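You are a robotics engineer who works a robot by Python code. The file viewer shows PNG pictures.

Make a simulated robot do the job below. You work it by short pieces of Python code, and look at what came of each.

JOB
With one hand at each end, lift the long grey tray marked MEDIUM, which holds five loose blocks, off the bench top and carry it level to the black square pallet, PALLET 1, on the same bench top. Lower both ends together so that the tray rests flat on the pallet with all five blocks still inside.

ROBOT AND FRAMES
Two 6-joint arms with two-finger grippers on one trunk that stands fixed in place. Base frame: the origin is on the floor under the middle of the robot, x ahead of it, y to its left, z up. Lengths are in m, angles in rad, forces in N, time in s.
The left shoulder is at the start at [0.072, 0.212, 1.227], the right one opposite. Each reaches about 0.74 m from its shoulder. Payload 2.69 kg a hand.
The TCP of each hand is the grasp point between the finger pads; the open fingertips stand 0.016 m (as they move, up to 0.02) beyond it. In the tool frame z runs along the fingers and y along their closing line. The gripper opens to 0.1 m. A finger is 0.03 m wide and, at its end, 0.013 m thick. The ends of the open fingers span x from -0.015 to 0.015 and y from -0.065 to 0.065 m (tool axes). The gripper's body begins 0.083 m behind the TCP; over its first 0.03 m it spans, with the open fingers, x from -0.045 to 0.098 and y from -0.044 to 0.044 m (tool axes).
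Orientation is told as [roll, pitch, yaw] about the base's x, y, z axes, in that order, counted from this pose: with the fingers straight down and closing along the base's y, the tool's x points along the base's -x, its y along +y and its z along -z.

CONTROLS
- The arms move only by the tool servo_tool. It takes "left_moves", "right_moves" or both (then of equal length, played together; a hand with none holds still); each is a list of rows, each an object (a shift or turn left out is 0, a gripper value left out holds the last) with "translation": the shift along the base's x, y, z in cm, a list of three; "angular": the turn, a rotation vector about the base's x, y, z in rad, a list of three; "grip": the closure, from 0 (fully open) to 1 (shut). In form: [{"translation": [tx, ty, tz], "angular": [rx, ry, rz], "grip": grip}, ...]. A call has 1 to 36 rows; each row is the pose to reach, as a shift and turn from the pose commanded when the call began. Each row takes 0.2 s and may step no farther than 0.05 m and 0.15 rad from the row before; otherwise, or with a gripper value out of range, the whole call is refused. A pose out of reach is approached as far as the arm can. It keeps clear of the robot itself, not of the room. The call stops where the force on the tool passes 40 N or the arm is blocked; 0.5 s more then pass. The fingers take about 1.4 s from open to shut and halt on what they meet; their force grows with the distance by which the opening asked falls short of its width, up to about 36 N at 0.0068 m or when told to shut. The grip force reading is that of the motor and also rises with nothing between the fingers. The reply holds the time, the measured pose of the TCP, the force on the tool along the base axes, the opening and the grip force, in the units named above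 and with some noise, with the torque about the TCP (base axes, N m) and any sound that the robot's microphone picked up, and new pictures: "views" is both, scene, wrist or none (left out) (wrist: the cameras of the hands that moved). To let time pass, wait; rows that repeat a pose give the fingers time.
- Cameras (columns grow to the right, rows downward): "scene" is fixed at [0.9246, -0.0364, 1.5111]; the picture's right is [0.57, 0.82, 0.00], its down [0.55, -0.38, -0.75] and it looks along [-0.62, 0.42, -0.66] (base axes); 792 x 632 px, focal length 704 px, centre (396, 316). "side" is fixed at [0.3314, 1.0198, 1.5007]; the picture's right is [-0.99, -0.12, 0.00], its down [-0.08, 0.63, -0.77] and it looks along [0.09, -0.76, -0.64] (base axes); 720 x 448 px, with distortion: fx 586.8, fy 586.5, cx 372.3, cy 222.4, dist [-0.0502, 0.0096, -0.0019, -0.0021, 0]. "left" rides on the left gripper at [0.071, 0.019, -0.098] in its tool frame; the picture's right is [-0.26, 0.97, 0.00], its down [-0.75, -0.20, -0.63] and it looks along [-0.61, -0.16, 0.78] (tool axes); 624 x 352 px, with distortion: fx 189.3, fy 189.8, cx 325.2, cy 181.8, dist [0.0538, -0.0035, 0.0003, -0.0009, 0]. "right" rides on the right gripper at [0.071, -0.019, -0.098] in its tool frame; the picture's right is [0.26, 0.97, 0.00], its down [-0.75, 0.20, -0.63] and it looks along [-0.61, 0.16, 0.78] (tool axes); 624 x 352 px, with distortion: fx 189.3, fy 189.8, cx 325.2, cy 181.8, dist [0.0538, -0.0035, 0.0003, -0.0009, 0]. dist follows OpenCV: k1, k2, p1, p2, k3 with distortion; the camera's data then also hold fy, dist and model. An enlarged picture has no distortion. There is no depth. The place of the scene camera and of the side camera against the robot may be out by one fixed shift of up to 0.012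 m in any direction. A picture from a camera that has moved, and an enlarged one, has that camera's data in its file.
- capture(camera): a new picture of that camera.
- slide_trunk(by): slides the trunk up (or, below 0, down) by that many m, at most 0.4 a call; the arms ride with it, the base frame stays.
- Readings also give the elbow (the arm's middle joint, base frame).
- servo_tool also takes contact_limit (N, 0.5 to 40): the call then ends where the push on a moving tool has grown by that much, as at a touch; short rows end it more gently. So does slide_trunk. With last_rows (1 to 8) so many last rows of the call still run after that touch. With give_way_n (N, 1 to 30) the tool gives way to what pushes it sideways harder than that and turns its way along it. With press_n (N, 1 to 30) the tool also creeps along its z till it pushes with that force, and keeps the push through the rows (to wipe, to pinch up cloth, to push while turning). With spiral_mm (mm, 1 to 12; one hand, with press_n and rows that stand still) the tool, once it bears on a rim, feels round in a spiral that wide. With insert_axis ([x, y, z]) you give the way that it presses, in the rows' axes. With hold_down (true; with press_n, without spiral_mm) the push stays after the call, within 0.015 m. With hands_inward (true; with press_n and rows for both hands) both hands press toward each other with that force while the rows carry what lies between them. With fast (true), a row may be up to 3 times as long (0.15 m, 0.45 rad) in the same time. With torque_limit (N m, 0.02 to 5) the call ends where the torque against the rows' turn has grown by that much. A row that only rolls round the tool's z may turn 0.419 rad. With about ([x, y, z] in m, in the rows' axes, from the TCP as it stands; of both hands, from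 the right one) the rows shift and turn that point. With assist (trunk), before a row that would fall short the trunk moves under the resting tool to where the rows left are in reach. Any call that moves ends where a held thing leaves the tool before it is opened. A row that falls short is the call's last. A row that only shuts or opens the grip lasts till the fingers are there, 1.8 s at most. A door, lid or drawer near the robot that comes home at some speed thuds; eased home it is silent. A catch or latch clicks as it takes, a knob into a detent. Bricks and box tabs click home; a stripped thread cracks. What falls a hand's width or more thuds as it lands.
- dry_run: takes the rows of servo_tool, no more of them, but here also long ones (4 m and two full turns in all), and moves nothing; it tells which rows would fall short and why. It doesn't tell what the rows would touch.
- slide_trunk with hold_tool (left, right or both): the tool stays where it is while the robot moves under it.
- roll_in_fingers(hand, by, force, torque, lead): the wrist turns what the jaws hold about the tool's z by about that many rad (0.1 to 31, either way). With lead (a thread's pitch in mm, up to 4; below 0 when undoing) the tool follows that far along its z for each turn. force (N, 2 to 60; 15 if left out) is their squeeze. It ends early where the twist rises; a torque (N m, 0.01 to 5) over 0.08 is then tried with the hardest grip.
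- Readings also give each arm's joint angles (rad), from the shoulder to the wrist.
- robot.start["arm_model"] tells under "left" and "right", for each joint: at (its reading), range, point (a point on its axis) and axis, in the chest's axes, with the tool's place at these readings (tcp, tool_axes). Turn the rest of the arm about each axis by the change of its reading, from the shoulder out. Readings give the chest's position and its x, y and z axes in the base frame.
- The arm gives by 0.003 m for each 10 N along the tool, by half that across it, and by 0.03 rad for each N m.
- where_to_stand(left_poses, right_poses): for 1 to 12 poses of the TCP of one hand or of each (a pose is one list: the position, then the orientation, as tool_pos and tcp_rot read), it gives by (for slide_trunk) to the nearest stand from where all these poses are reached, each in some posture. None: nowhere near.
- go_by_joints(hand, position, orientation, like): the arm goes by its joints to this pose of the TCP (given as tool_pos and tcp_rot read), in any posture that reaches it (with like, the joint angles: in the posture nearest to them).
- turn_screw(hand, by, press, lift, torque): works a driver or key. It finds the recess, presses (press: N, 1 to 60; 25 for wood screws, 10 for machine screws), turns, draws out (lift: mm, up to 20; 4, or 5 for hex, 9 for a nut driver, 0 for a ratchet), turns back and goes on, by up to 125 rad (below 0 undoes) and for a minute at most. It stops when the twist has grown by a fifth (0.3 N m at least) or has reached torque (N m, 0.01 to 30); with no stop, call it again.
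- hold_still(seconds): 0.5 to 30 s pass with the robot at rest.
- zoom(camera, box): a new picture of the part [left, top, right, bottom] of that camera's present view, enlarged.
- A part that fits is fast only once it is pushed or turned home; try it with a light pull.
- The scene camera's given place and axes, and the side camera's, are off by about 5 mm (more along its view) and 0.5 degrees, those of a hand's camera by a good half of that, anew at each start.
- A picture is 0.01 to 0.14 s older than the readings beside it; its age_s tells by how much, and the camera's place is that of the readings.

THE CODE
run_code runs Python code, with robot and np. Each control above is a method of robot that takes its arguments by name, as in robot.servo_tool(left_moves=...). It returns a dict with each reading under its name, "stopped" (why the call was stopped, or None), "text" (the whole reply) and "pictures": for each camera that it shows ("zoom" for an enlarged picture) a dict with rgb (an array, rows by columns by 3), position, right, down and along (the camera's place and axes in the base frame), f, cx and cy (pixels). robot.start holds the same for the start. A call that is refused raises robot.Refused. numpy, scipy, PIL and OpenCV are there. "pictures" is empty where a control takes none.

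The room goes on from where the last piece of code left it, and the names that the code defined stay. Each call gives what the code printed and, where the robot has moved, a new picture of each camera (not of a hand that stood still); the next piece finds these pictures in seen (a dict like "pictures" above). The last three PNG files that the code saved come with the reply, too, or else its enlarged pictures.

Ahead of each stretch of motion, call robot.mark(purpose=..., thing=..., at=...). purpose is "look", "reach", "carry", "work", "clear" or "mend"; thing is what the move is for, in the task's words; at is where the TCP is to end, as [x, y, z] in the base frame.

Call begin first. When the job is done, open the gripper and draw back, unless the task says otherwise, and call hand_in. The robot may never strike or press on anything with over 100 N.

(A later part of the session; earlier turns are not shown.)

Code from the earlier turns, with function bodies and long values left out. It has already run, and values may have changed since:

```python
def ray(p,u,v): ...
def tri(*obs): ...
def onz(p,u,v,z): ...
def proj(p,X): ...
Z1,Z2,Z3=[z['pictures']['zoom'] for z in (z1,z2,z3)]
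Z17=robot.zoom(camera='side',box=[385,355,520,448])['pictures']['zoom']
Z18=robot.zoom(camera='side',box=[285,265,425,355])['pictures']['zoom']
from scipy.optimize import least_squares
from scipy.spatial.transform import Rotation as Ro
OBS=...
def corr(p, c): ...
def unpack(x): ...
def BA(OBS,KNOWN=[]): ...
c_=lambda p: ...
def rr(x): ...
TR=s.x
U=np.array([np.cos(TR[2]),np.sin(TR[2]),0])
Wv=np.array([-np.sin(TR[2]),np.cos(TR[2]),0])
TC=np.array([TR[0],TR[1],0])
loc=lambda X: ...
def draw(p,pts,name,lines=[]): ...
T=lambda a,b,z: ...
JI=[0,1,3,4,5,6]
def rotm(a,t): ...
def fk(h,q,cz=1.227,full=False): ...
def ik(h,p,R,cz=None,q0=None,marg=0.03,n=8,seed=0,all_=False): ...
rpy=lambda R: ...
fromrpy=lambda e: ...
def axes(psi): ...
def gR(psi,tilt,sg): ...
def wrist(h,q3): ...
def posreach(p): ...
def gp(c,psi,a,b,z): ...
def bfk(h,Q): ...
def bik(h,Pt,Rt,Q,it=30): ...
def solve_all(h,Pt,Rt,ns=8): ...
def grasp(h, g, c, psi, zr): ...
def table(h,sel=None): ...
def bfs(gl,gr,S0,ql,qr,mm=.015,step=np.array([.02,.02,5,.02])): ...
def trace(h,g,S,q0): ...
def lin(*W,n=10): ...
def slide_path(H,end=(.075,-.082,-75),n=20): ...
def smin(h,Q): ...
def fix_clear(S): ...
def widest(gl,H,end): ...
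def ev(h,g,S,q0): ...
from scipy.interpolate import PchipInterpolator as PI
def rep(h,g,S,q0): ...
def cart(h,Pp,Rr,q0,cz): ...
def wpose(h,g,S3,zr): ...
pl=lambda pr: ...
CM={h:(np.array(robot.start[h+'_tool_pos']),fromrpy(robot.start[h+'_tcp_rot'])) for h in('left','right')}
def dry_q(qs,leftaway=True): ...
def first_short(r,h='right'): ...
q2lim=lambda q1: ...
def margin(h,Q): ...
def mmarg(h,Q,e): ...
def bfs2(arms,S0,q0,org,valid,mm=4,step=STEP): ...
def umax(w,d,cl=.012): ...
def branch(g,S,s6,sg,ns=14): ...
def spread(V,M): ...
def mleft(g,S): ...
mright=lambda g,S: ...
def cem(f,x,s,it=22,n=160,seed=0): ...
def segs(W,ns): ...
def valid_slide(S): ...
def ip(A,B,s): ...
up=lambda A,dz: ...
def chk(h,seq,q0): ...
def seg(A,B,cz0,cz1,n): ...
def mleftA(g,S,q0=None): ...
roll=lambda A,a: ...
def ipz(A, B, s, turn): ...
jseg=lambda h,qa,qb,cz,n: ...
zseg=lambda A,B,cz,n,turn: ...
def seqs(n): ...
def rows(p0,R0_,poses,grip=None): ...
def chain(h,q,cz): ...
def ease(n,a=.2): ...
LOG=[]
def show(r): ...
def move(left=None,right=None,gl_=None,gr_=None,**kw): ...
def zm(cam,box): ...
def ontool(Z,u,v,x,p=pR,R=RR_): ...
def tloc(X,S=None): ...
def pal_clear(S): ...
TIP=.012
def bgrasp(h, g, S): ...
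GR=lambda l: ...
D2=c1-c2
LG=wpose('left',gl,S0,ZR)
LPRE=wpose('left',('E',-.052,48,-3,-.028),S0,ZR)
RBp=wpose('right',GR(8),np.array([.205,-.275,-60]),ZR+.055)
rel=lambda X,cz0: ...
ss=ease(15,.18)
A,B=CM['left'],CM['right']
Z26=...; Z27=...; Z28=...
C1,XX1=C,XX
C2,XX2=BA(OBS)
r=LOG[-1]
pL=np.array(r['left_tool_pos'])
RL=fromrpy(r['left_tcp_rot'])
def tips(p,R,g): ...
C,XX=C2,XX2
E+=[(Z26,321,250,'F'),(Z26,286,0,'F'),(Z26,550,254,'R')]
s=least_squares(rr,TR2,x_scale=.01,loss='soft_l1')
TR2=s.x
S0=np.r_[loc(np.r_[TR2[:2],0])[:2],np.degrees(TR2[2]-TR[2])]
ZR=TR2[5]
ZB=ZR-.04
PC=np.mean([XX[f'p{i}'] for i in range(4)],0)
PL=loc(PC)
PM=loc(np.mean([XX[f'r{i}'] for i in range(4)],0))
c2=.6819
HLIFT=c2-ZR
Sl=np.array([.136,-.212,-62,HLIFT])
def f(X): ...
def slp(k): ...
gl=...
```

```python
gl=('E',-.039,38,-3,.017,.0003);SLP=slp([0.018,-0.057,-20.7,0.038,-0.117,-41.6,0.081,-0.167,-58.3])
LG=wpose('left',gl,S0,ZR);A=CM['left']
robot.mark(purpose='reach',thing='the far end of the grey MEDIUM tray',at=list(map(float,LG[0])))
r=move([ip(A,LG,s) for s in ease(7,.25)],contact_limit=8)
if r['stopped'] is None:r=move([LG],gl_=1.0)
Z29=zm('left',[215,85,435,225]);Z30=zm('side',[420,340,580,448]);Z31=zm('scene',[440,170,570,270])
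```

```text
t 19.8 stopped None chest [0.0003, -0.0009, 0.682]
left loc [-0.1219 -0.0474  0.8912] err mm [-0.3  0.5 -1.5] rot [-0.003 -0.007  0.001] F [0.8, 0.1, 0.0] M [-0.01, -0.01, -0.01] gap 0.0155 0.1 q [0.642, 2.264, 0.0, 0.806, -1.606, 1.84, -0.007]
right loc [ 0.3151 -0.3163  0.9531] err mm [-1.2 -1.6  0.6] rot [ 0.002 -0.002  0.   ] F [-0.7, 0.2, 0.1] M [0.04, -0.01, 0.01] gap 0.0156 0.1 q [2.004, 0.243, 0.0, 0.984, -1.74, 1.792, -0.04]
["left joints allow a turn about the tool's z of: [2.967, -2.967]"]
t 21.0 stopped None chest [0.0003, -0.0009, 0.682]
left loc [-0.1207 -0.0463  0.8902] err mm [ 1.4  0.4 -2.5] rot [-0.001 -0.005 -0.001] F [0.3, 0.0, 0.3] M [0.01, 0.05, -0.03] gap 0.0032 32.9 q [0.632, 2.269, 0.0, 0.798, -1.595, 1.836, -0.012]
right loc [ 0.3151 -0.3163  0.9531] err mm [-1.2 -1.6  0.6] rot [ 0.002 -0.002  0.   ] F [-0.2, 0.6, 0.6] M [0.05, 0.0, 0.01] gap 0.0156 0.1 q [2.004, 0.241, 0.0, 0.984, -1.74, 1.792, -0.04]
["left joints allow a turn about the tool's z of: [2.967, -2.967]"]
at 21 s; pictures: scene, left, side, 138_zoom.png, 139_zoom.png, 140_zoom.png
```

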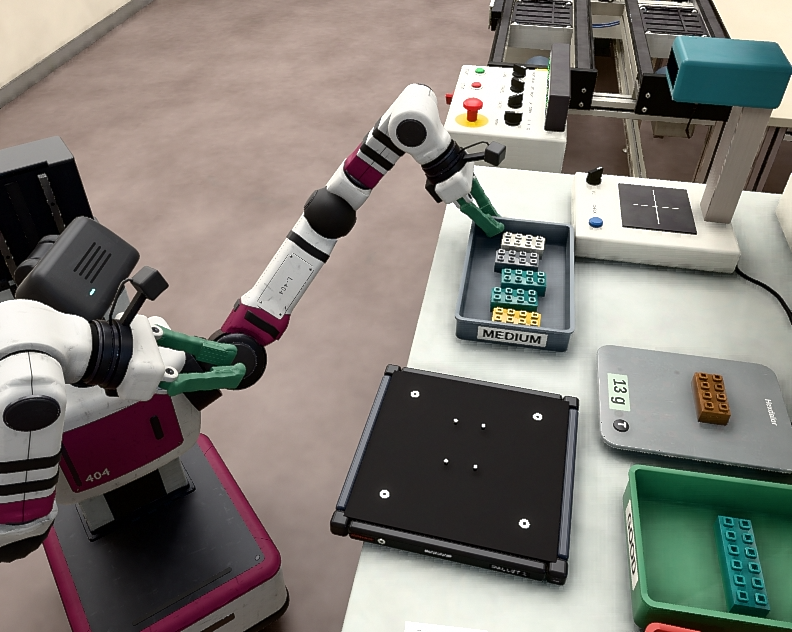

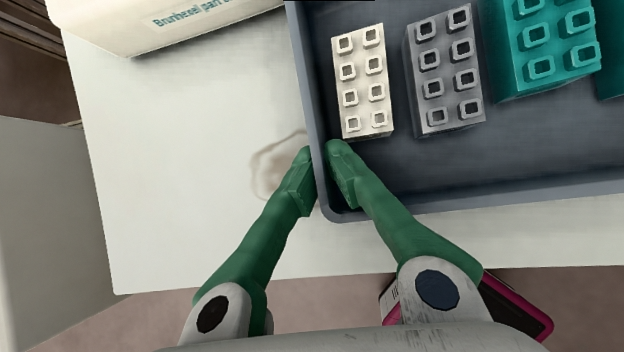

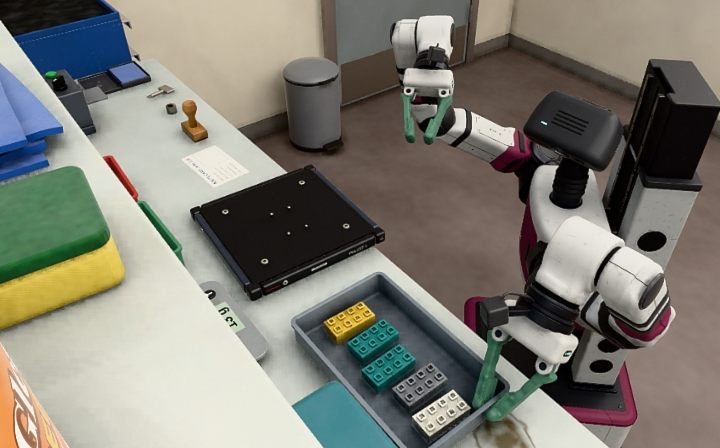

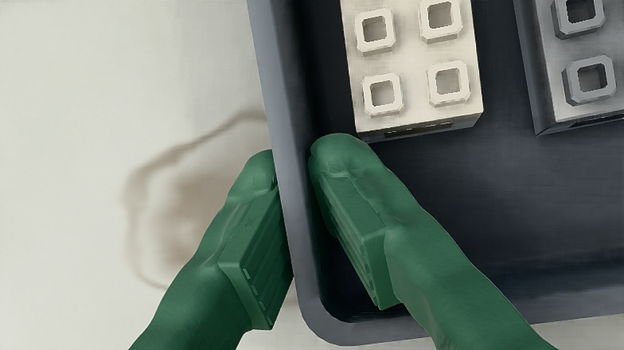

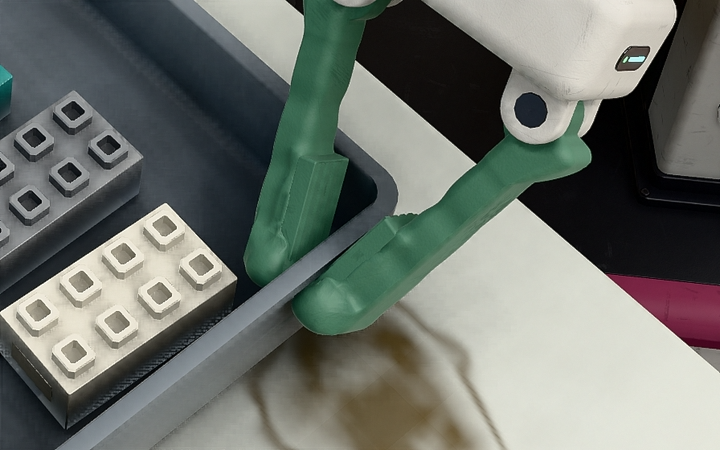

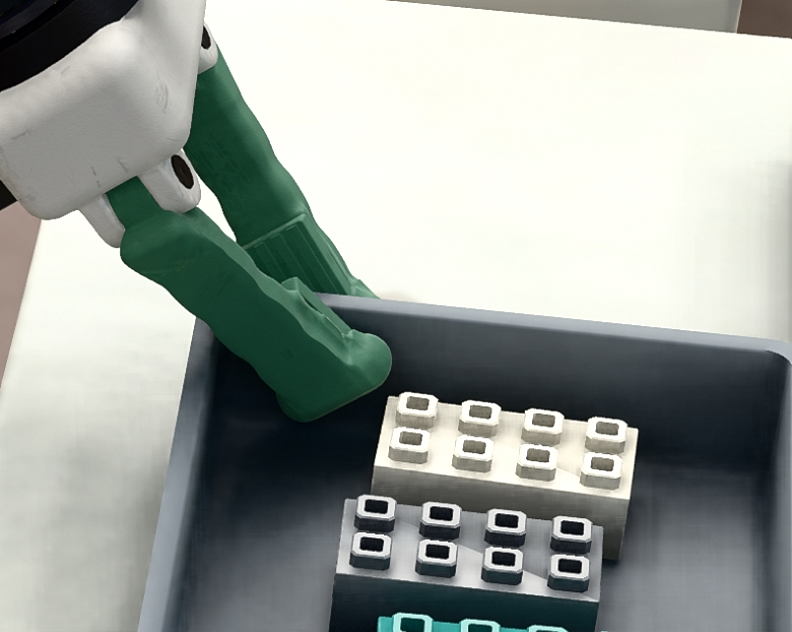

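```python
robot.mark(purpose='work',thing='the grey MEDIUM tray (slide its near end into the right hand\'s reach)',at=list(map(float,wpose('left',gl,Sl,ZR)[0])))
s1=.33
r=move([wpose('left',gl,SLP(s1*s),ZR) for s in ease(12,.2)],contact_limit=15)
def outline(S,zr):
    u,w=axes(TR[2]+np.radians(S[2]));c=TC+S[0]*U+S[1]*Wv+[0,0,zr];k=[c+a*.1275*u+b*.078*w for a,b in((1,1),(1,-1),(-1,-1),(-1,1))];return[(k[i],k[(i+1)%4]) for i in range(4)]
Sn=SLP(s1);print(Sn)
Za=zm('scene',[360,190,600,400]);Zb=zm('side',[300,230,580,448])
draw(Za,[],'a.png',outline(Sn,ZR));draw(Zb,[],'b.png',outline(Sn,ZR))
```

```text
t 23.9 stopped None chest [0.0003, -0.0009, 0.682]
left loc [-0.1069 -0.0584  0.8936] err mm [1.5 1.3 0.9] rot [-0.001 -0.     0.007] F [0.8, -0.2, 0.0] M [-0.06, -0.13, 0.12] gap 0.0032 33.4 q [0.677, 2.232, 0.0, 0.642, -1.403, 1.906, -0.485]
right loc [ 0.3152 -0.3163  0.953 ] err mm [-1.1 -1.7  0.5] rot [ 0.002 -0.002  0.   ] F [-0.5, 0.4, 0.4] M [-0.02, 0.04, -0.01] gap 0.0156 0.1 q [2.004, 0.241, 0.0, 0.984, -1.74, 1.792, -0.04]
["left joints allow a turn about the tool's z of: [2.443, -3.491]"]
[  0.02358993  -0.07628158 -27.54512676]
at 24 s; pictures: scene, left, side, a.png, b.png
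```

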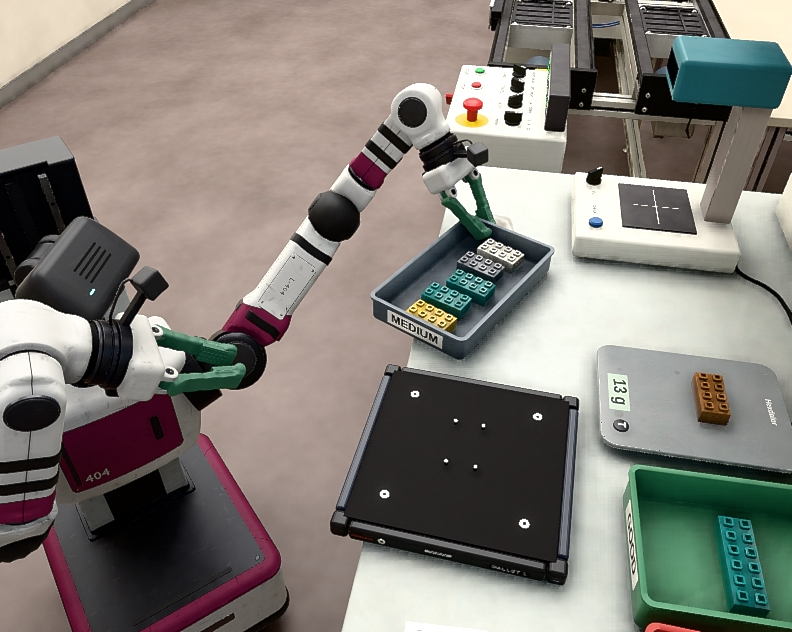

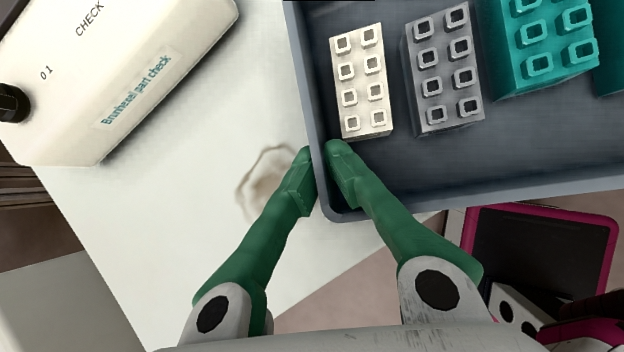

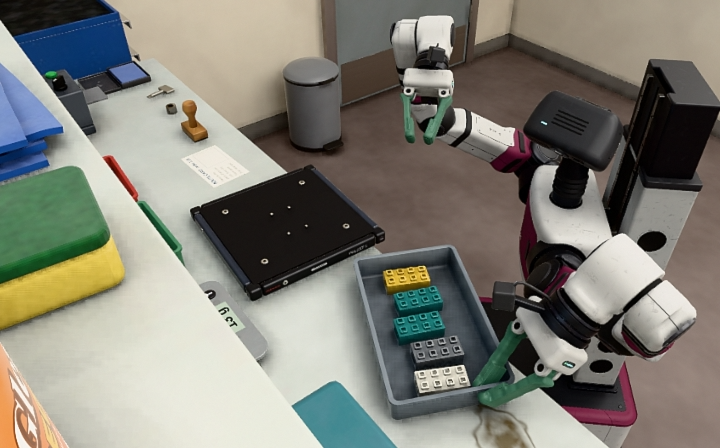

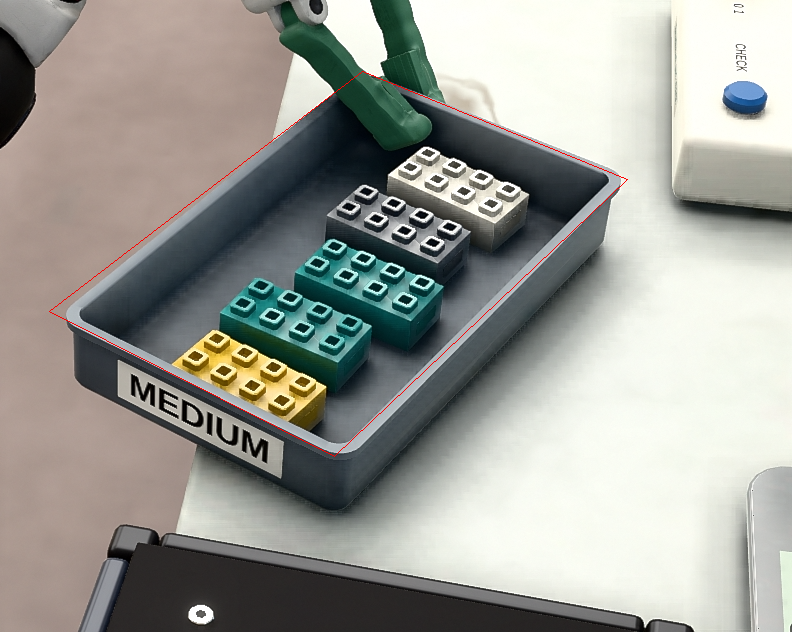

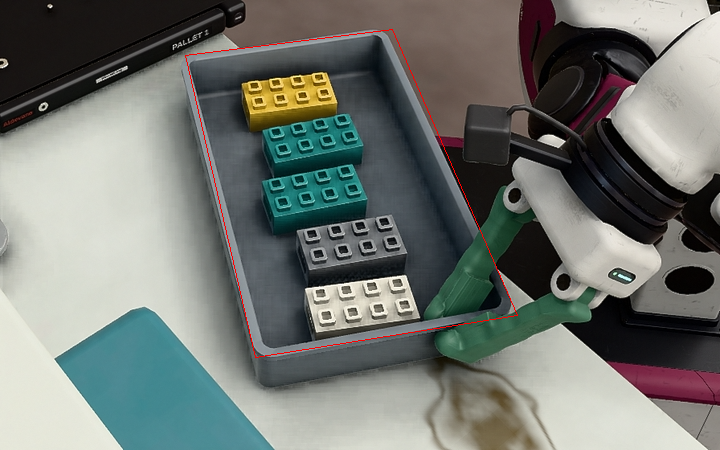

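```python
s2=.78;dzs=-.0025
r=move([wpose('left',gl,SLP(s1+(s2-s1)*s)-[0,0,1.0*s],ZR+dzs*min(1,4*s)) for s in ease(15,.2)],contact_limit=15)
Sn=SLP(s2);print(Sn)
Za=zm('scene',[300,210,560,420]);Zb=zm('side',[300,180,580,400])
draw(Za,[],'a.png',outline(Sn,ZR));draw(Zb,[],'b.png',outline(Sn,ZR))
```

```text
t 28.7 stopped None chest [-0.0001, -0.0012, 0.682]
left loc [-0.0157 -0.0905  0.8907] err mm [-1.5 -0.3  0.5] rot [-0.001 -0.004  0.001] F [-2.3, 1.1, 4.0] M [-0.08, -0.2, -0.01] gap 0.0028 32.8 q [0.546, 2.208, 0.0, 0.752, -0.963, 1.932, -0.712]
right loc [ 0.3159 -0.3177  0.9532] err mm [-1.6 -3.1  0.7] rot [-0.    -0.005 -0.002] F [1.0, 0.1, -0.2] M [-0.01, 0.01, 0.03] gap 0.0156 0.1 q [2.004, 0.241, 0.0, 0.984, -1.74, 1.792, -0.04]
["left joints allow a turn about the tool's z of: [2.269, -3.665]"]
[  0.08689813  -0.17265177 -59.00999605]
at 29 s; pictures: scene, left, side, a.png, b.png
```

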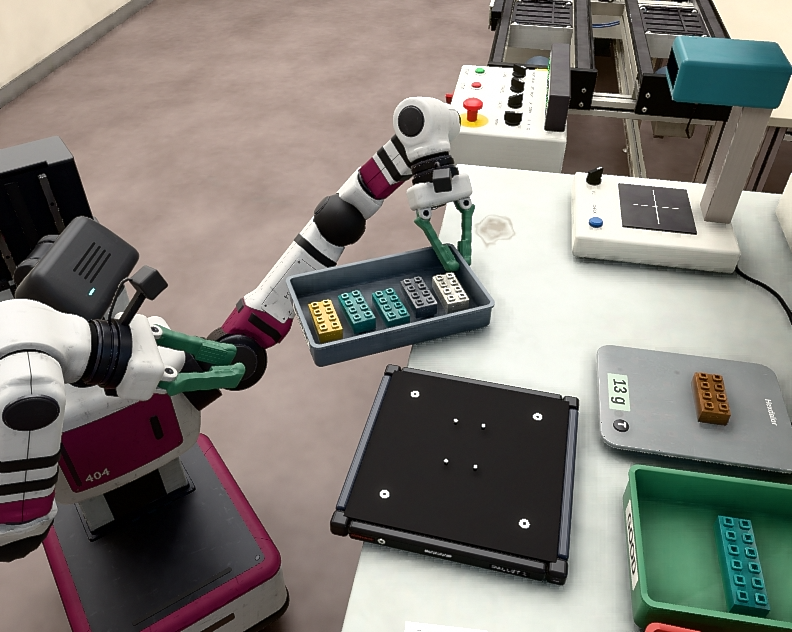

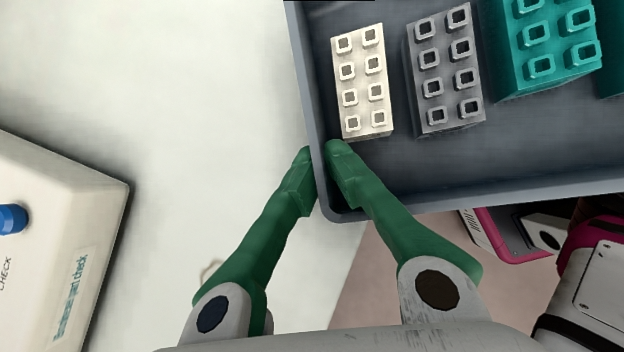

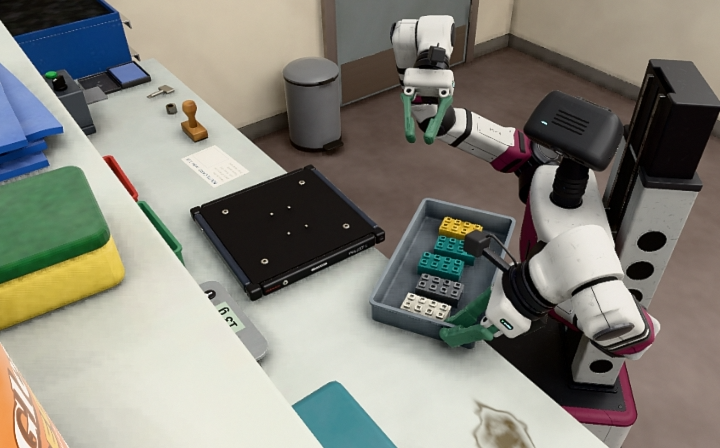

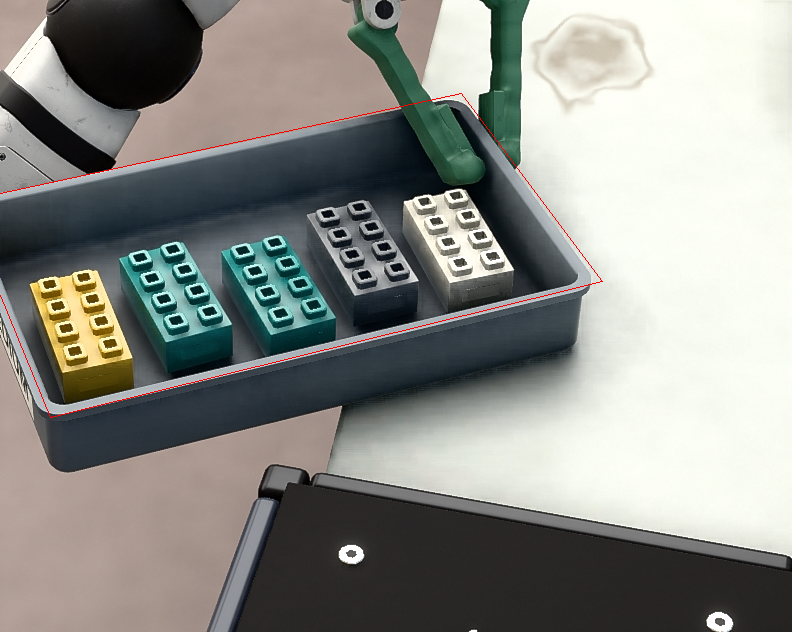

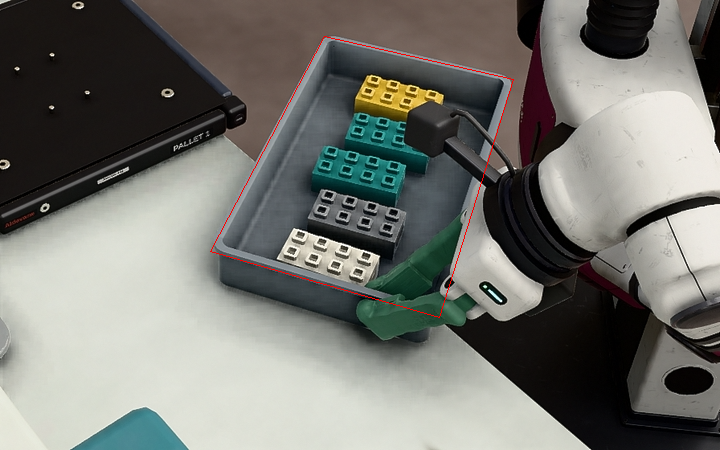

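```python
RPRE=wpose('right',('L',.112,57,8,-.024),Sl,ZR);RG=wpose('right',GR(8),Sl,ZR)
qR=np.array(LOG[-1]['right_joint angles'])[JI]
print(chk('right',seg(CM['right'],RPRE,c2,c2,3)+seg(RPRE,RG,c2,c2,4),qR).round(2))
ss=ease(9,.22);B=CM['right']
robot.mark(purpose='reach',thing='the near end of the grey MEDIUM tray',at=list(map(float,RG[0])))
r=move([wpose('left',gl,SLP(s2+(1-s2)*s)-[0,0,1.0],ZR+dzs) for s in ss],[ip(B,RPRE,s) for s in ss],contact_limit=15)
Za=zm('scene',[220,250,500,450]);Zb=zm('side',[330,130,570,330]);Zc=zm('right',[180,40,470,260])
for Z,n in((Za,'a.png'),(Zb,'b.png'),(Zc,'c.png')):draw(Z,tips(*RG,.0155),n,outline(Sl,ZR))
```

```text
[[ 2.01  0.19  1.   -1.79  1.77 -0.01 51.66  0.07]
 [ 2.01  0.14  1.01 -1.84  1.74  0.02 53.19  0.07]
 [ 2.01  0.09  1.02 -1.89  1.72  0.05 36.26  0.07]
 [ 1.99  0.06  1.04 -1.91  1.71  0.04 32.96  0.08]
 [ 1.97  0.04  1.05 -1.94  1.7   0.04 28.71  0.08]
 [ 1.96  0.01  1.06 -1.96  1.69  0.03 24.1   0.08]
 [ 1.94 -0.02  1.06 -1.99  1.68  0.03 19.    0.08]]
t 32.1 stopped None chest [-0.0002, -0.0012, 0.6821]
left loc [ 0.0381 -0.1236  0.8914] err mm [-0.7  0.3  1.2] rot [-0.004 -0.008  0.001] F [-1.0, 1.1, 7.0] M [-0.08, -0.24, 0.03] gap 0.0028 32.6 q [0.656, 2.199, 0.0, 1.044, -0.916, 1.854, -0.475]
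right loc [ 0.2598 -0.2883  0.9319] err mm [-2.9 -2.8  1.2] rot [ 0.002 -0.007 -0.003] F [0.3, 0.7, 0.1] M [0.03, 0.0, 0.01] gap 0.0156 0.1 q [2.011, 0.091, 0.0, 1.047, -1.883, 1.728, 0.061]
["left joints allow a turn about the tool's z of: [2.443, -3.491]", "right joints allow a turn about the tool's z of: [2.793, -2.967]"]
at 32 s; pictures: scene, right, left, side, a.png, b.png, c.png
```

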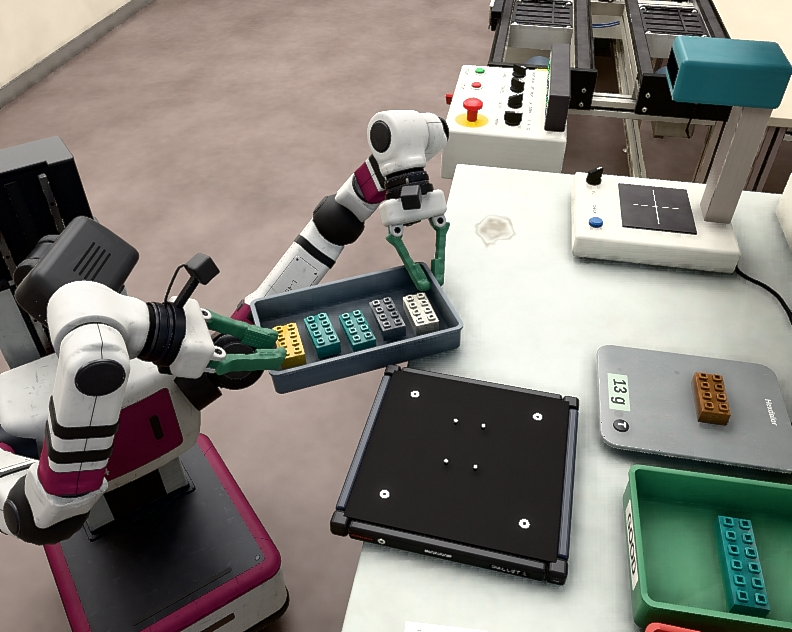

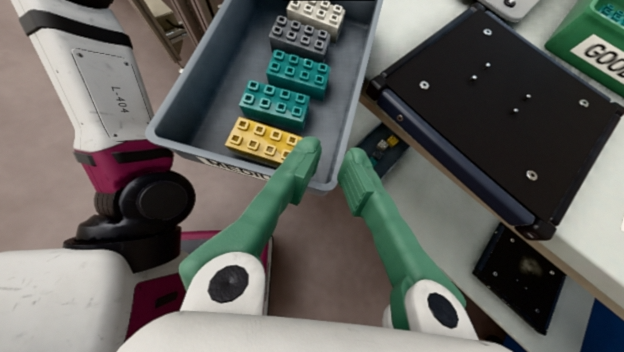

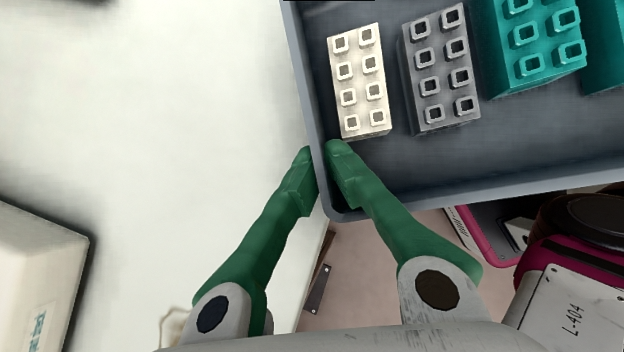

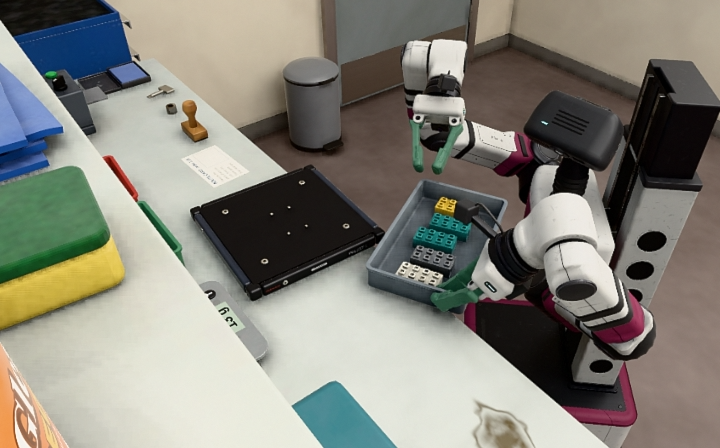

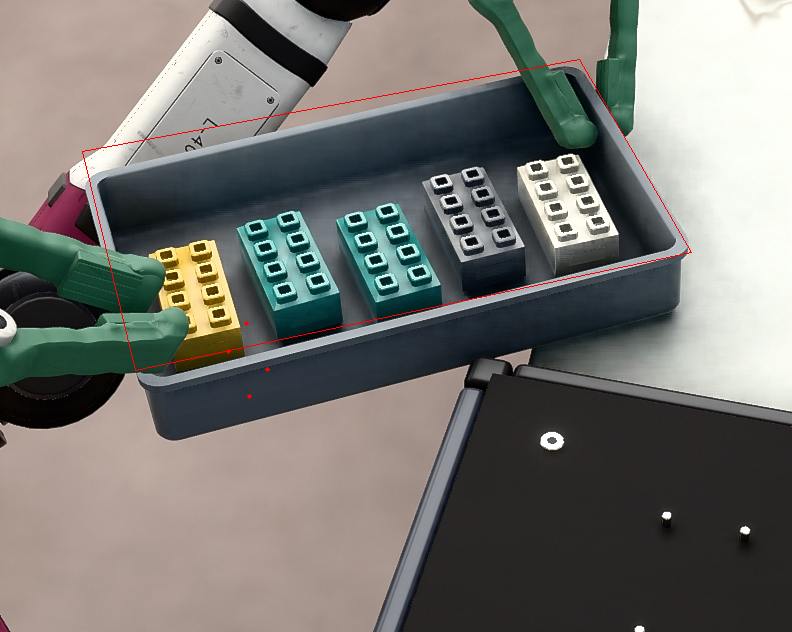

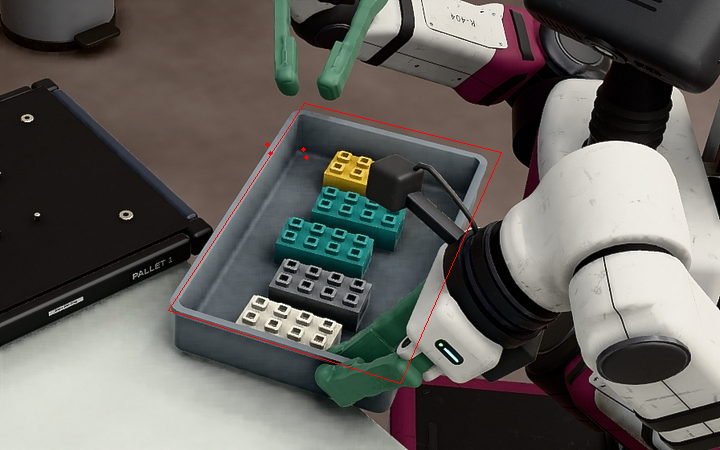

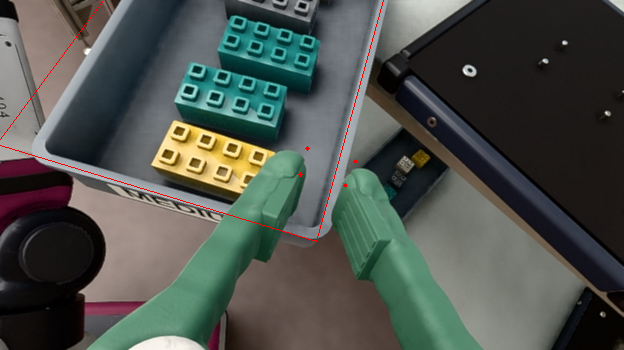

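```python
ST={k:np.array(tloc(XX[k]))-[0,0,ZR] for k in XX if k[0] in'wgy'}
def tframe(S,zr):
    u,w=axes(TR[2]+np.radians(S[2]));return TC+S[0]*U+S[1]*Wv+[0,0,zr],np.array([u,w,[0,0,1]]).T
def fit_tray(S,zr,pts,edges):
    c0_,R0_=tframe(S,zr);pts=[(c_(Z),k,u,v) for Z,k,u,v in pts];edges=[(ray(c_(Z),u,v),e) for Z,u,v,e in edges]
    def res(x):
        c=c0_+x[:3];R=R0_@Ro.from_rotvec(x[3:]).as_matrix();r=[]
        for q,k,u,v in pts:r+=list(proj(q,c+R@ST[k])-[u,v])
        for (o,d),e in edges:
            o=R.T@(o-c);d=R.T@d;p=o-d*o[2]/d[2];r.append({'N':p[0]-.1275,'F':-p[0]-.1275,'B':p[1]-.078,'R':-p[1]-.078}[e]*2000)
        return r
    s=least_squares(res,np.zeros(6),x_scale=.01,loss='soft_l1');c=c0_+s.x[:3];R=R0_@Ro.from_rotvec(s.x[3:]).as_matrix()
    print('centre',loc(c),'roll,pitch,dyaw',np.degrees(s.x[3:]).round(2),'rms',np.sqrt(np.mean(s.fun**2)).round(2),'corner z',[(c+R@[a*.125,b*.075,0])[2].round(4) for a,b in((1,1),(1,-1),(-1,-1),(-1,1))]);return c,R
pts=[(Za,k,*uv) for k,uv in dict(w0=(568,160),w1=(599,221),w2=(535,167),w3=(565,227),g0=(472,174),g1=(503,235),g2=(440,180),g3=(471,242),y0=(198,247),y1=(218,314),y2=(163,254)).items()]
pts+=[(Zb,k,*uv) for k,uv in dict(w3=(259,300),w1=(250,316),w2=(331,322),w0=(322,339),g3=(290,264),g1=(280,280),g2=(359,285),g0=(350,302),y3=(344,156),y1=(334,169)).items()]
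pts+=[(Zc,k,*uv) for k,uv in dict(y0=(180,132),y2=(168,157),y1=(259,155)).items()]
TF=fit_tray(Sl,ZR,pts,[(Zc,333,220,'B'),(Zc,385,20,'B'),(Zc,60,166,'N'),(Zc,300,238,'N'),(Zc,37,135,'R'),(Zc,105,10,'R')])
Zd=zm('scene',[220,250,500,450]);print(np.abs(Zd['rgb'].astype(float)-Za['rgb']).mean())
def outl(F):k=[F[0]+F[1]@[a*.1275,b*.078,0] for a,b in((1,1),(1,-1),(-1,-1),(-1,1))];return[(k[i],k[(i+1)%4]) for i in range(4)]
into=lambda F,A:(F[1].T@(A[0]-F[0]),F[1].T@A[1]);outof=lambda F,A:(F[0]+F[1]@A[0],F[1]@A[1])
RGt=outof(TF,into(tframe(Sl,ZR),wpose('right',GR(6),Sl,ZR)))
r=LOG[-1];print('left in tray',into(TF,(np.array(r['left_tool_pos']),fromrpy(r['left_tcp_rot']))))
print(chk('right',seg(CM['right'],RGt,c2,c2,4),qR).round(2),loc(RGt[0]))
draw(Zd,tips(*RGt,.0155),'a.png',outl(TF));draw(Zc,tips(*RGt,.0155),'c.png',outl(TF))
```

```text
centre [ 0.1409 -0.2103  0.8978] roll,pitch,dyaw [0.12 1.93 1.16] rms 2.18 corner z [np.float64(0.8937), np.float64(0.8934), np.float64(0.9018), np.float64(0.9022)]
0.8363826823083153
left in tray (array([-0.12550786, -0.04755513, -0.0104764 ]), array([[ 0.00662814,  0.99997661, -0.00168848],
       [ 0.78361692, -0.00414509,  0.6212305 ],
       [ 0.62120897, -0.00544073, -0.78362607]]))
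[[ 1.98  0.06  1.05 -1.92  1.71  0.04 35.    0.08]
 [ 1.95  0.03  1.08 -1.95  1.69  0.04 32.63  0.08]
 [ 1.92  0.01  1.1  -1.98  1.68  0.03 29.32  0.08]
 [ 1.89 -0.02  1.12 -2.02  1.66  0.02 25.53  0.08]] [ 0.2497 -0.2513  0.8895]
at 32 s; pictures: a.png, c.png
```

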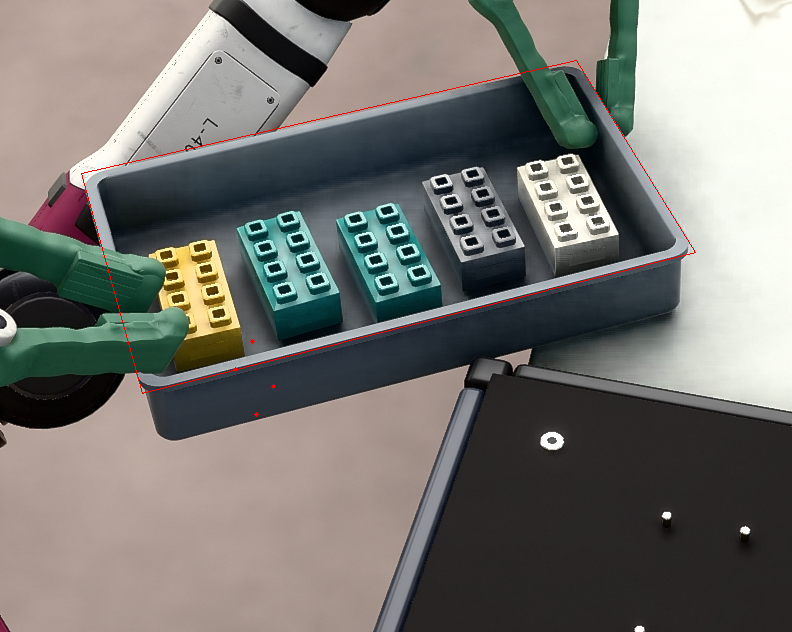

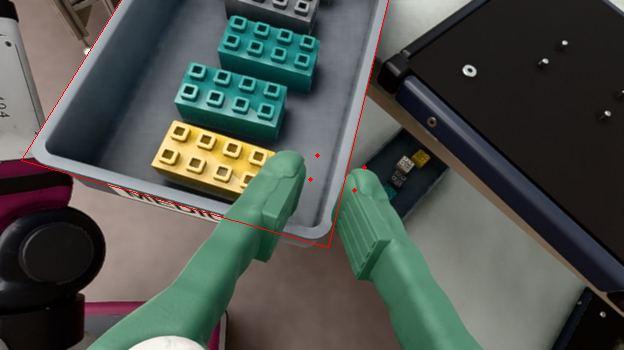

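```python
GR=lambda l:('L',.077,57,l,.0125)
RGt=outof(TF,into(tframe(Sl,ZR),wpose('right',GR(4),Sl,ZR)))
r=LOG[-1];CM['right']=(np.array(r['right_tool_pos'])+[.0005,.0005,0],fromrpy(r['right_tcp_rot']));B=CM['right']
print(chk('right',seg(B,RGt,c2,c2,2),qR).round(2))
robot.mark(purpose='reach',thing='the near end of the grey MEDIUM tray',at=list(map(float,RGt[0])))
r=move(right=[ip(B,RGt,s) for s in ease(7,.25)],contact_limit=5)
print('tip in tray',TF[1].T@(np.array(r['right_tool_pos'])+TIP*fromrpy(r['right_tcp_rot'])[:,2]-TF[0]))
if r['stopped'] is None:r=move(right=[RGt],gr_=1.0)
Za=zm('scene',[220,250,500,450]);Zb=zm('side',[330,130,570,330]);Zc=zm('right',[180,40,470,260])
```

```text
[[ 1.96  0.03  1.1  -1.97  1.7   0.05 31.67  0.08]
 [ 1.9  -0.03  1.14 -2.06  1.67  0.04 21.8   0.08]]
t 35.1 stopped None chest [-0.0002, -0.0005, 0.6806]
left loc [ 0.0383 -0.1237  0.8914] err mm [-0.6  0.1  1.2] rot [-0.002 -0.012  0.001] F [-1.7, -0.1, 6.4] M [-0.05, -0.18, -0.03] gap 0.0028 33.0 q [0.663, 2.196, 0.0, 1.049, -0.923, 1.854, -0.475]
right loc [ 0.2483 -0.2505  0.8873] err mm [-0.6 -0.5 -1.7] rot [-0.002  0.005  0.005] F [0.9, -0.5, 0.0] M [-0.01, 0.01, -0.02] gap 0.0156 0.1 q [1.897, -0.028, 0.0, 1.136, -2.051, 1.672, 0.037]
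["right joints allow a turn about the tool's z of: [2.967, -2.967]"]
tip in tray [ 0.07771223  0.07326983 -0.01424529]
t 36.0 stopped None chest [-0.0001, -0.0004, 0.6807]
left loc [ 0.0385 -0.1237  0.8914] err mm [-0.4 -0.1  1.2] rot [-0.001 -0.009  0.001] F [-0.4, -0.6, 7.1] M [-0.09, -0.14, 0.04] gap 0.0028 32.4 q [0.66, 2.197, 0.0, 1.049, -0.92, 1.852, -0.475]
right loc [ 0.2479 -0.2492  0.8882] err mm [ 0.1  0.7 -0.8] rot [-0.003  0.     0.008] F [-0.3, 1.7, -0.1] M [-0.03, -0.14, 0.09] gap 0.0031 32.8 q [1.899, -0.03, 0.0, 1.134, -2.053, 1.669, 0.031]
["right joints allow a turn about the tool's z of: [2.967, -2.967]"]
at 36 s; pictures: scene, right, side, 163_zoom.png, 164_zoom.png, 165_zoom.png
```

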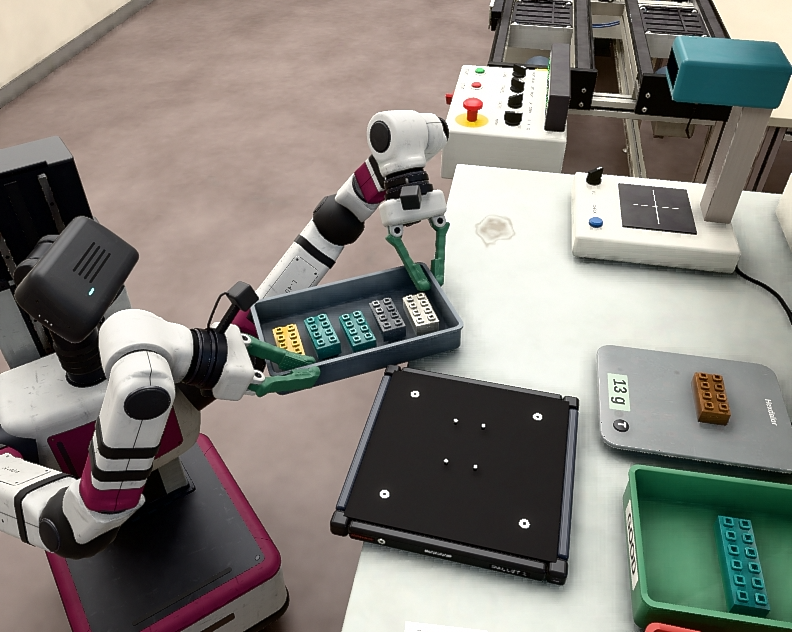

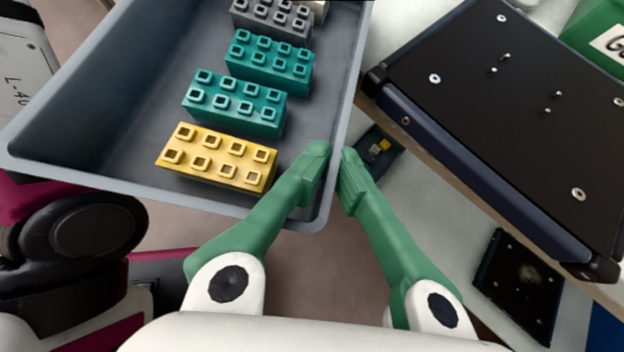

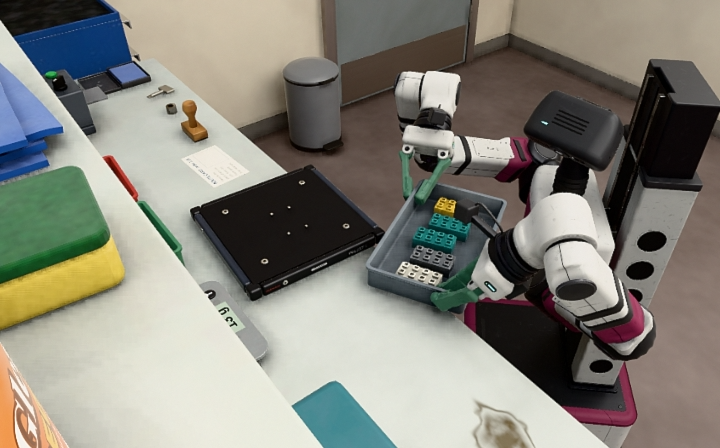

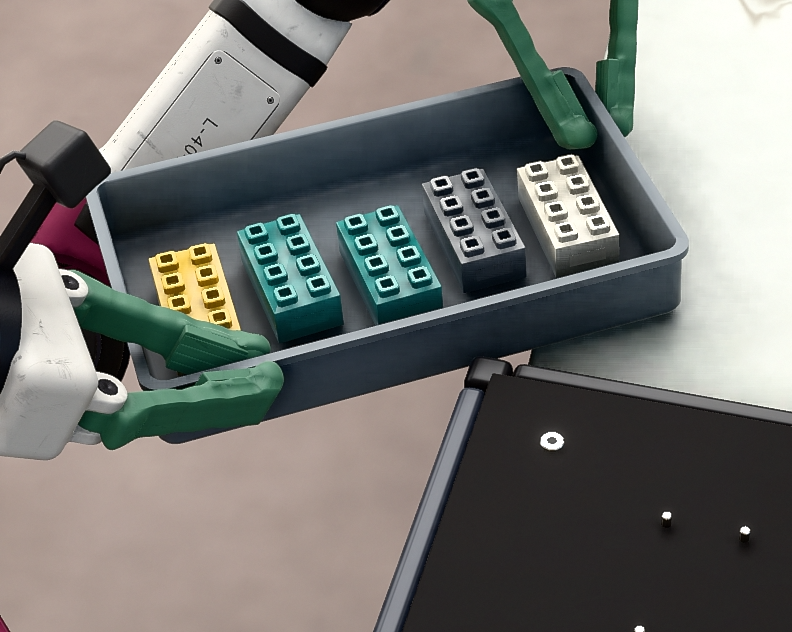

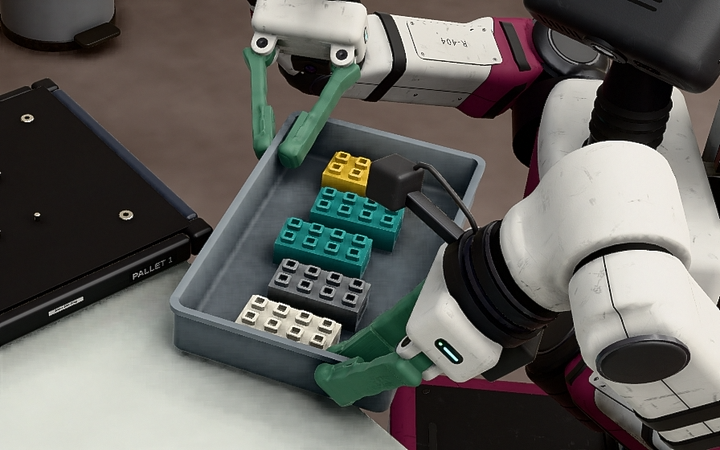

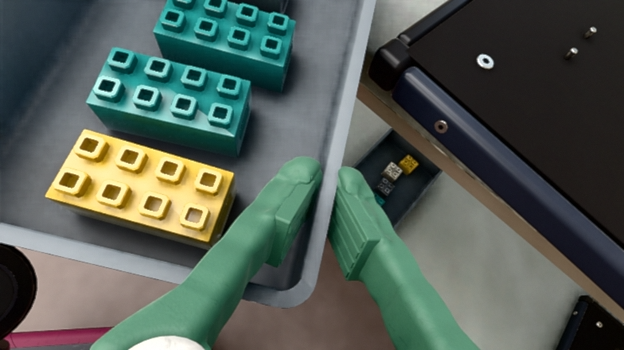

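```python
pts=[(Za,k,*uv) for k,uv in dict(w0=(568,161),w1=(599,222),w2=(535,168),w3=(565,228),g0=(472,176),g1=(503,236),g2=(440,182),g3=(471,243),y0=(198,250),y1=(219,317),y2=(164,257)).items()]
pts+=[(Zb,k,*uv) for k,uv in dict(w3=(259,300),w1=(250,316),w2=(330,322),w0=(321,339),g3=(289,265),g1=(280,280),g2=(358,286),g0=(349,303),y3=(343,157),y1=(333,170)).items()]
TF=fit_tray(Sl,ZR,pts,[(Zc,375,10,'B'),(Zc,318,270,'B'),(Zc,10,247,'N'),(Zc,260,304,'N')])
r=LOG[-1];meas=lambda r,h:(np.array(r[h+'_tool_pos']),fromrpy(r[h+'_tcp_rot']))
HT={h:into(TF,meas(r,h)) for h in('left','right')}
def leaned(h,d):
    # extra lean about the tip line, degrees (+ = wrist outward)
    p,R=HT[h];tp=p+.010*R[:,2];R2=R@Ro.from_rotvec([np.radians(d)*(-1 if h=='left' else 1),0,0]).as_matrix();return tp-.010*R2[:,2],R2
print([ (h,leaned(h,0)[1][:,2].round(3),leaned(h,-5)[1][:,2].round(3)) for h in HT])
def hold_eval(h,S,dl):
    ps=TR[2]+np.radians(S[:,2]);Rz=Ro.from_rotvec(np.c_[0*ps,0*ps,ps]).as_matrix();p,R=HT[h];tp=p+.010*R[:,2];dl=np.radians(dl)*(-1 if h=='left' else 1)+0*ps
    R2=R@Ro.from_rotvec(np.c_[dl,0*ps,0*ps]).as_matrix();p2=tp-.010*R2[:,:,2]
    Pw=TC+S[:,:1]*U+S[:,1:2]*Wv-S[:,3:]*[0,0,1]+(Rz@p2[:,:,None])[:,:,0]
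    q0=np.where(S[:,:1]>.2,[-.5,2.45,1.1,.1,1.1,-.9],[.4,2.3,1.0,-.9,1.7,-.4]) if h=='left' else np.tile([1.6,-.1,1.0,-2.2,1.4,-.2],(len(S),1))
    Q,e=bik(h,Pw,Rz@R2,q0,20);return Q,np.where(smin(h,Q)>0,mmarg(h,Q,e),-99)
com=np.mean([ST[k] for k in ST],0);print('blocks mean',com.round(4))
for du,dw in((0,0),(-.005,-.002)):
    SP=np.array([[PL[0]+du,PL[1]+dw,d,H] for d in np.arange(-72,-54,1.) for H in(-.02,.01,.04,.07)])
    for ll,lr in((0,0),(0,-4),(-3,-7),(-3,-10),(-6,-10)):
        m_=np.minimum(hold_eval('left',SP,ll)[1],hold_eval('right',SP,lr)[1]).reshape(-1,4);print(du,ll,lr,m_.max(0).round(),SP[::4,2][m_.argmax(0)])
```

```text
centre [ 0.1408 -0.2106  0.8964] roll,pitch,dyaw [0.8  2.45 1.12] rms 1.85 corner z [np.float64(0.8921), np.float64(0.89), np.float64(0.9006), np.float64(0.9028)]
[('left', array([ 0.002,  0.612, -0.791]), array([-0.085,  0.61 , -0.788])), ('right', array([-0.83 , -0.083, -0.552]), array([-0.832,  0.004, -0.554]))]
blocks mean [-0.0156  0.0015 -0.0134]
0 0 0 [-13.  -7.  -3.  -6.] [-68. -67. -66. -66.]
0 0 -4 [-4. -1.  1.  0.] [-65. -65. -64. -64.]
0 -3 -7 [0. 3. 5. 4.] [-64. -64. -64. -63.]
0 -3 -10 [2. 6. 7. 7.] [-63. -63. -63. -62.]
0 -6 -10 [3. 6. 8. 7.] [-64. -63. -63. -62.]
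-0.005 0 0 [-5. -1.  1. -0.] [-67. -66. -66. -65.]
-0.005 0 -4 [0. 3. 5. 4.] [-65. -65. -65. -64.]
-0.005 -3 -7 [4. 7. 9. 7.] [-65. -65. -64. -64.]
-0.005 -3 -10 [ 6.  9. 11. 10.] [-64. -64. -63. -62.]
-0.005 -6 -10 [ 7. 11. 11. 11.] [-64. -64. -63. -63.]
at 36 s; pictures: none, as the robot has not moved
```

```python
LIFT=.12;cz=.6807;zr0=TF[0][2];H0=cz-zr0;SA=np.r_[loc(TF[0])[:2],Sl[2]+1.12,H0]
ZP=PL[2]+.04;Sp=np.array([PL[0]-.005,PL[1]-.003,-64.])
zmid=.985;zov=ZP+.022
def f(X):
    n=len(X);Hm=cz+LIFT-zmid;W=np.stack([np.tile(SA,(n,1)),np.c_[X[:,:3],np.full(n,Hm)],np.c_[X[:,:3],Hm+X[:,3]],np.c_[np.tile(Sp,(n,1)),Hm+X[:,3]+zmid-zov],np.c_[np.tile(Sp,(n,1)),Hm+X[:,3]+zmid-ZP]],1);F=segs(W,[4,9,5,2]).reshape(-1,4)
    k=np.tile(np.r_[np.linspace(0,.5,4),np.full(9,.5),np.linspace(.5,1,5),1,1],n)
    mm=np.c_[hold_eval('left',F,-3.5*k)[1].reshape(n,-1),hold_eval('right',F,-8*k)[1].reshape(n,-1)]
    if n==1:print(mm.reshape(2,-1).round())
    return -(np.exp(-np.maximum(mm,-20)/6)).sum(1)-100*np.maximum(0,-.11-X[:,1])**2-.004*(X[:,2]+63)**2-2*X[:,3]
v,XC=cem(f,[.25,-.13,-64,.17],[.01,.015,2,.01],it=25);print(v,XC.round(3));f(XC[None])
def both(F,k):return outof(F,leaned('left',-3.5*k)),outof(F,leaned('right',-8*k))
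FA=up(TF,LIFT);FM=tframe(XC,zmid);FO=tframe(Sp,zov);FP=tframe(Sp,ZP);RISE=float(XC[3])
seq=[both(up(ip(FA,FM,s),-LIFT),.5*s) for s in np.linspace(0,1,8)[1:]]+[both(up(FM,-LIFT-RISE*s),.5) for s in np.linspace(0,1,10)[1:]]+[both(up(ip(FM,FO,s),-LIFT-RISE),.5+.5*s) for s in np.linspace(0,1,10)[1:]]+[both(up(FP,-LIFT-RISE-d),1) for d in(0,.008)]
print(robot.dry_run(left_moves=rows(*meas(r,'left'),[s[0] for s in seq]),right_moves=rows(*meas(r,'right'),[s[1] for s in seq]))['text'])
```

```text
-1.7489947153116299 [  0.26   -0.127 -66.02    0.176]
[[28. 40. 44. 19. 19. 31. 41. 46. 42. 37. 32. 26. 21. 21. 31. 35. 31. 11. 11. 10.]
 [16. 34. 38. 25. 25. 34. 44. 51. 54. 56. 58. 56. 43. 43. 55. 47. 29. 10. 10. 12.]]
every row is in reach
at 36 s; pictures: scene, side
```

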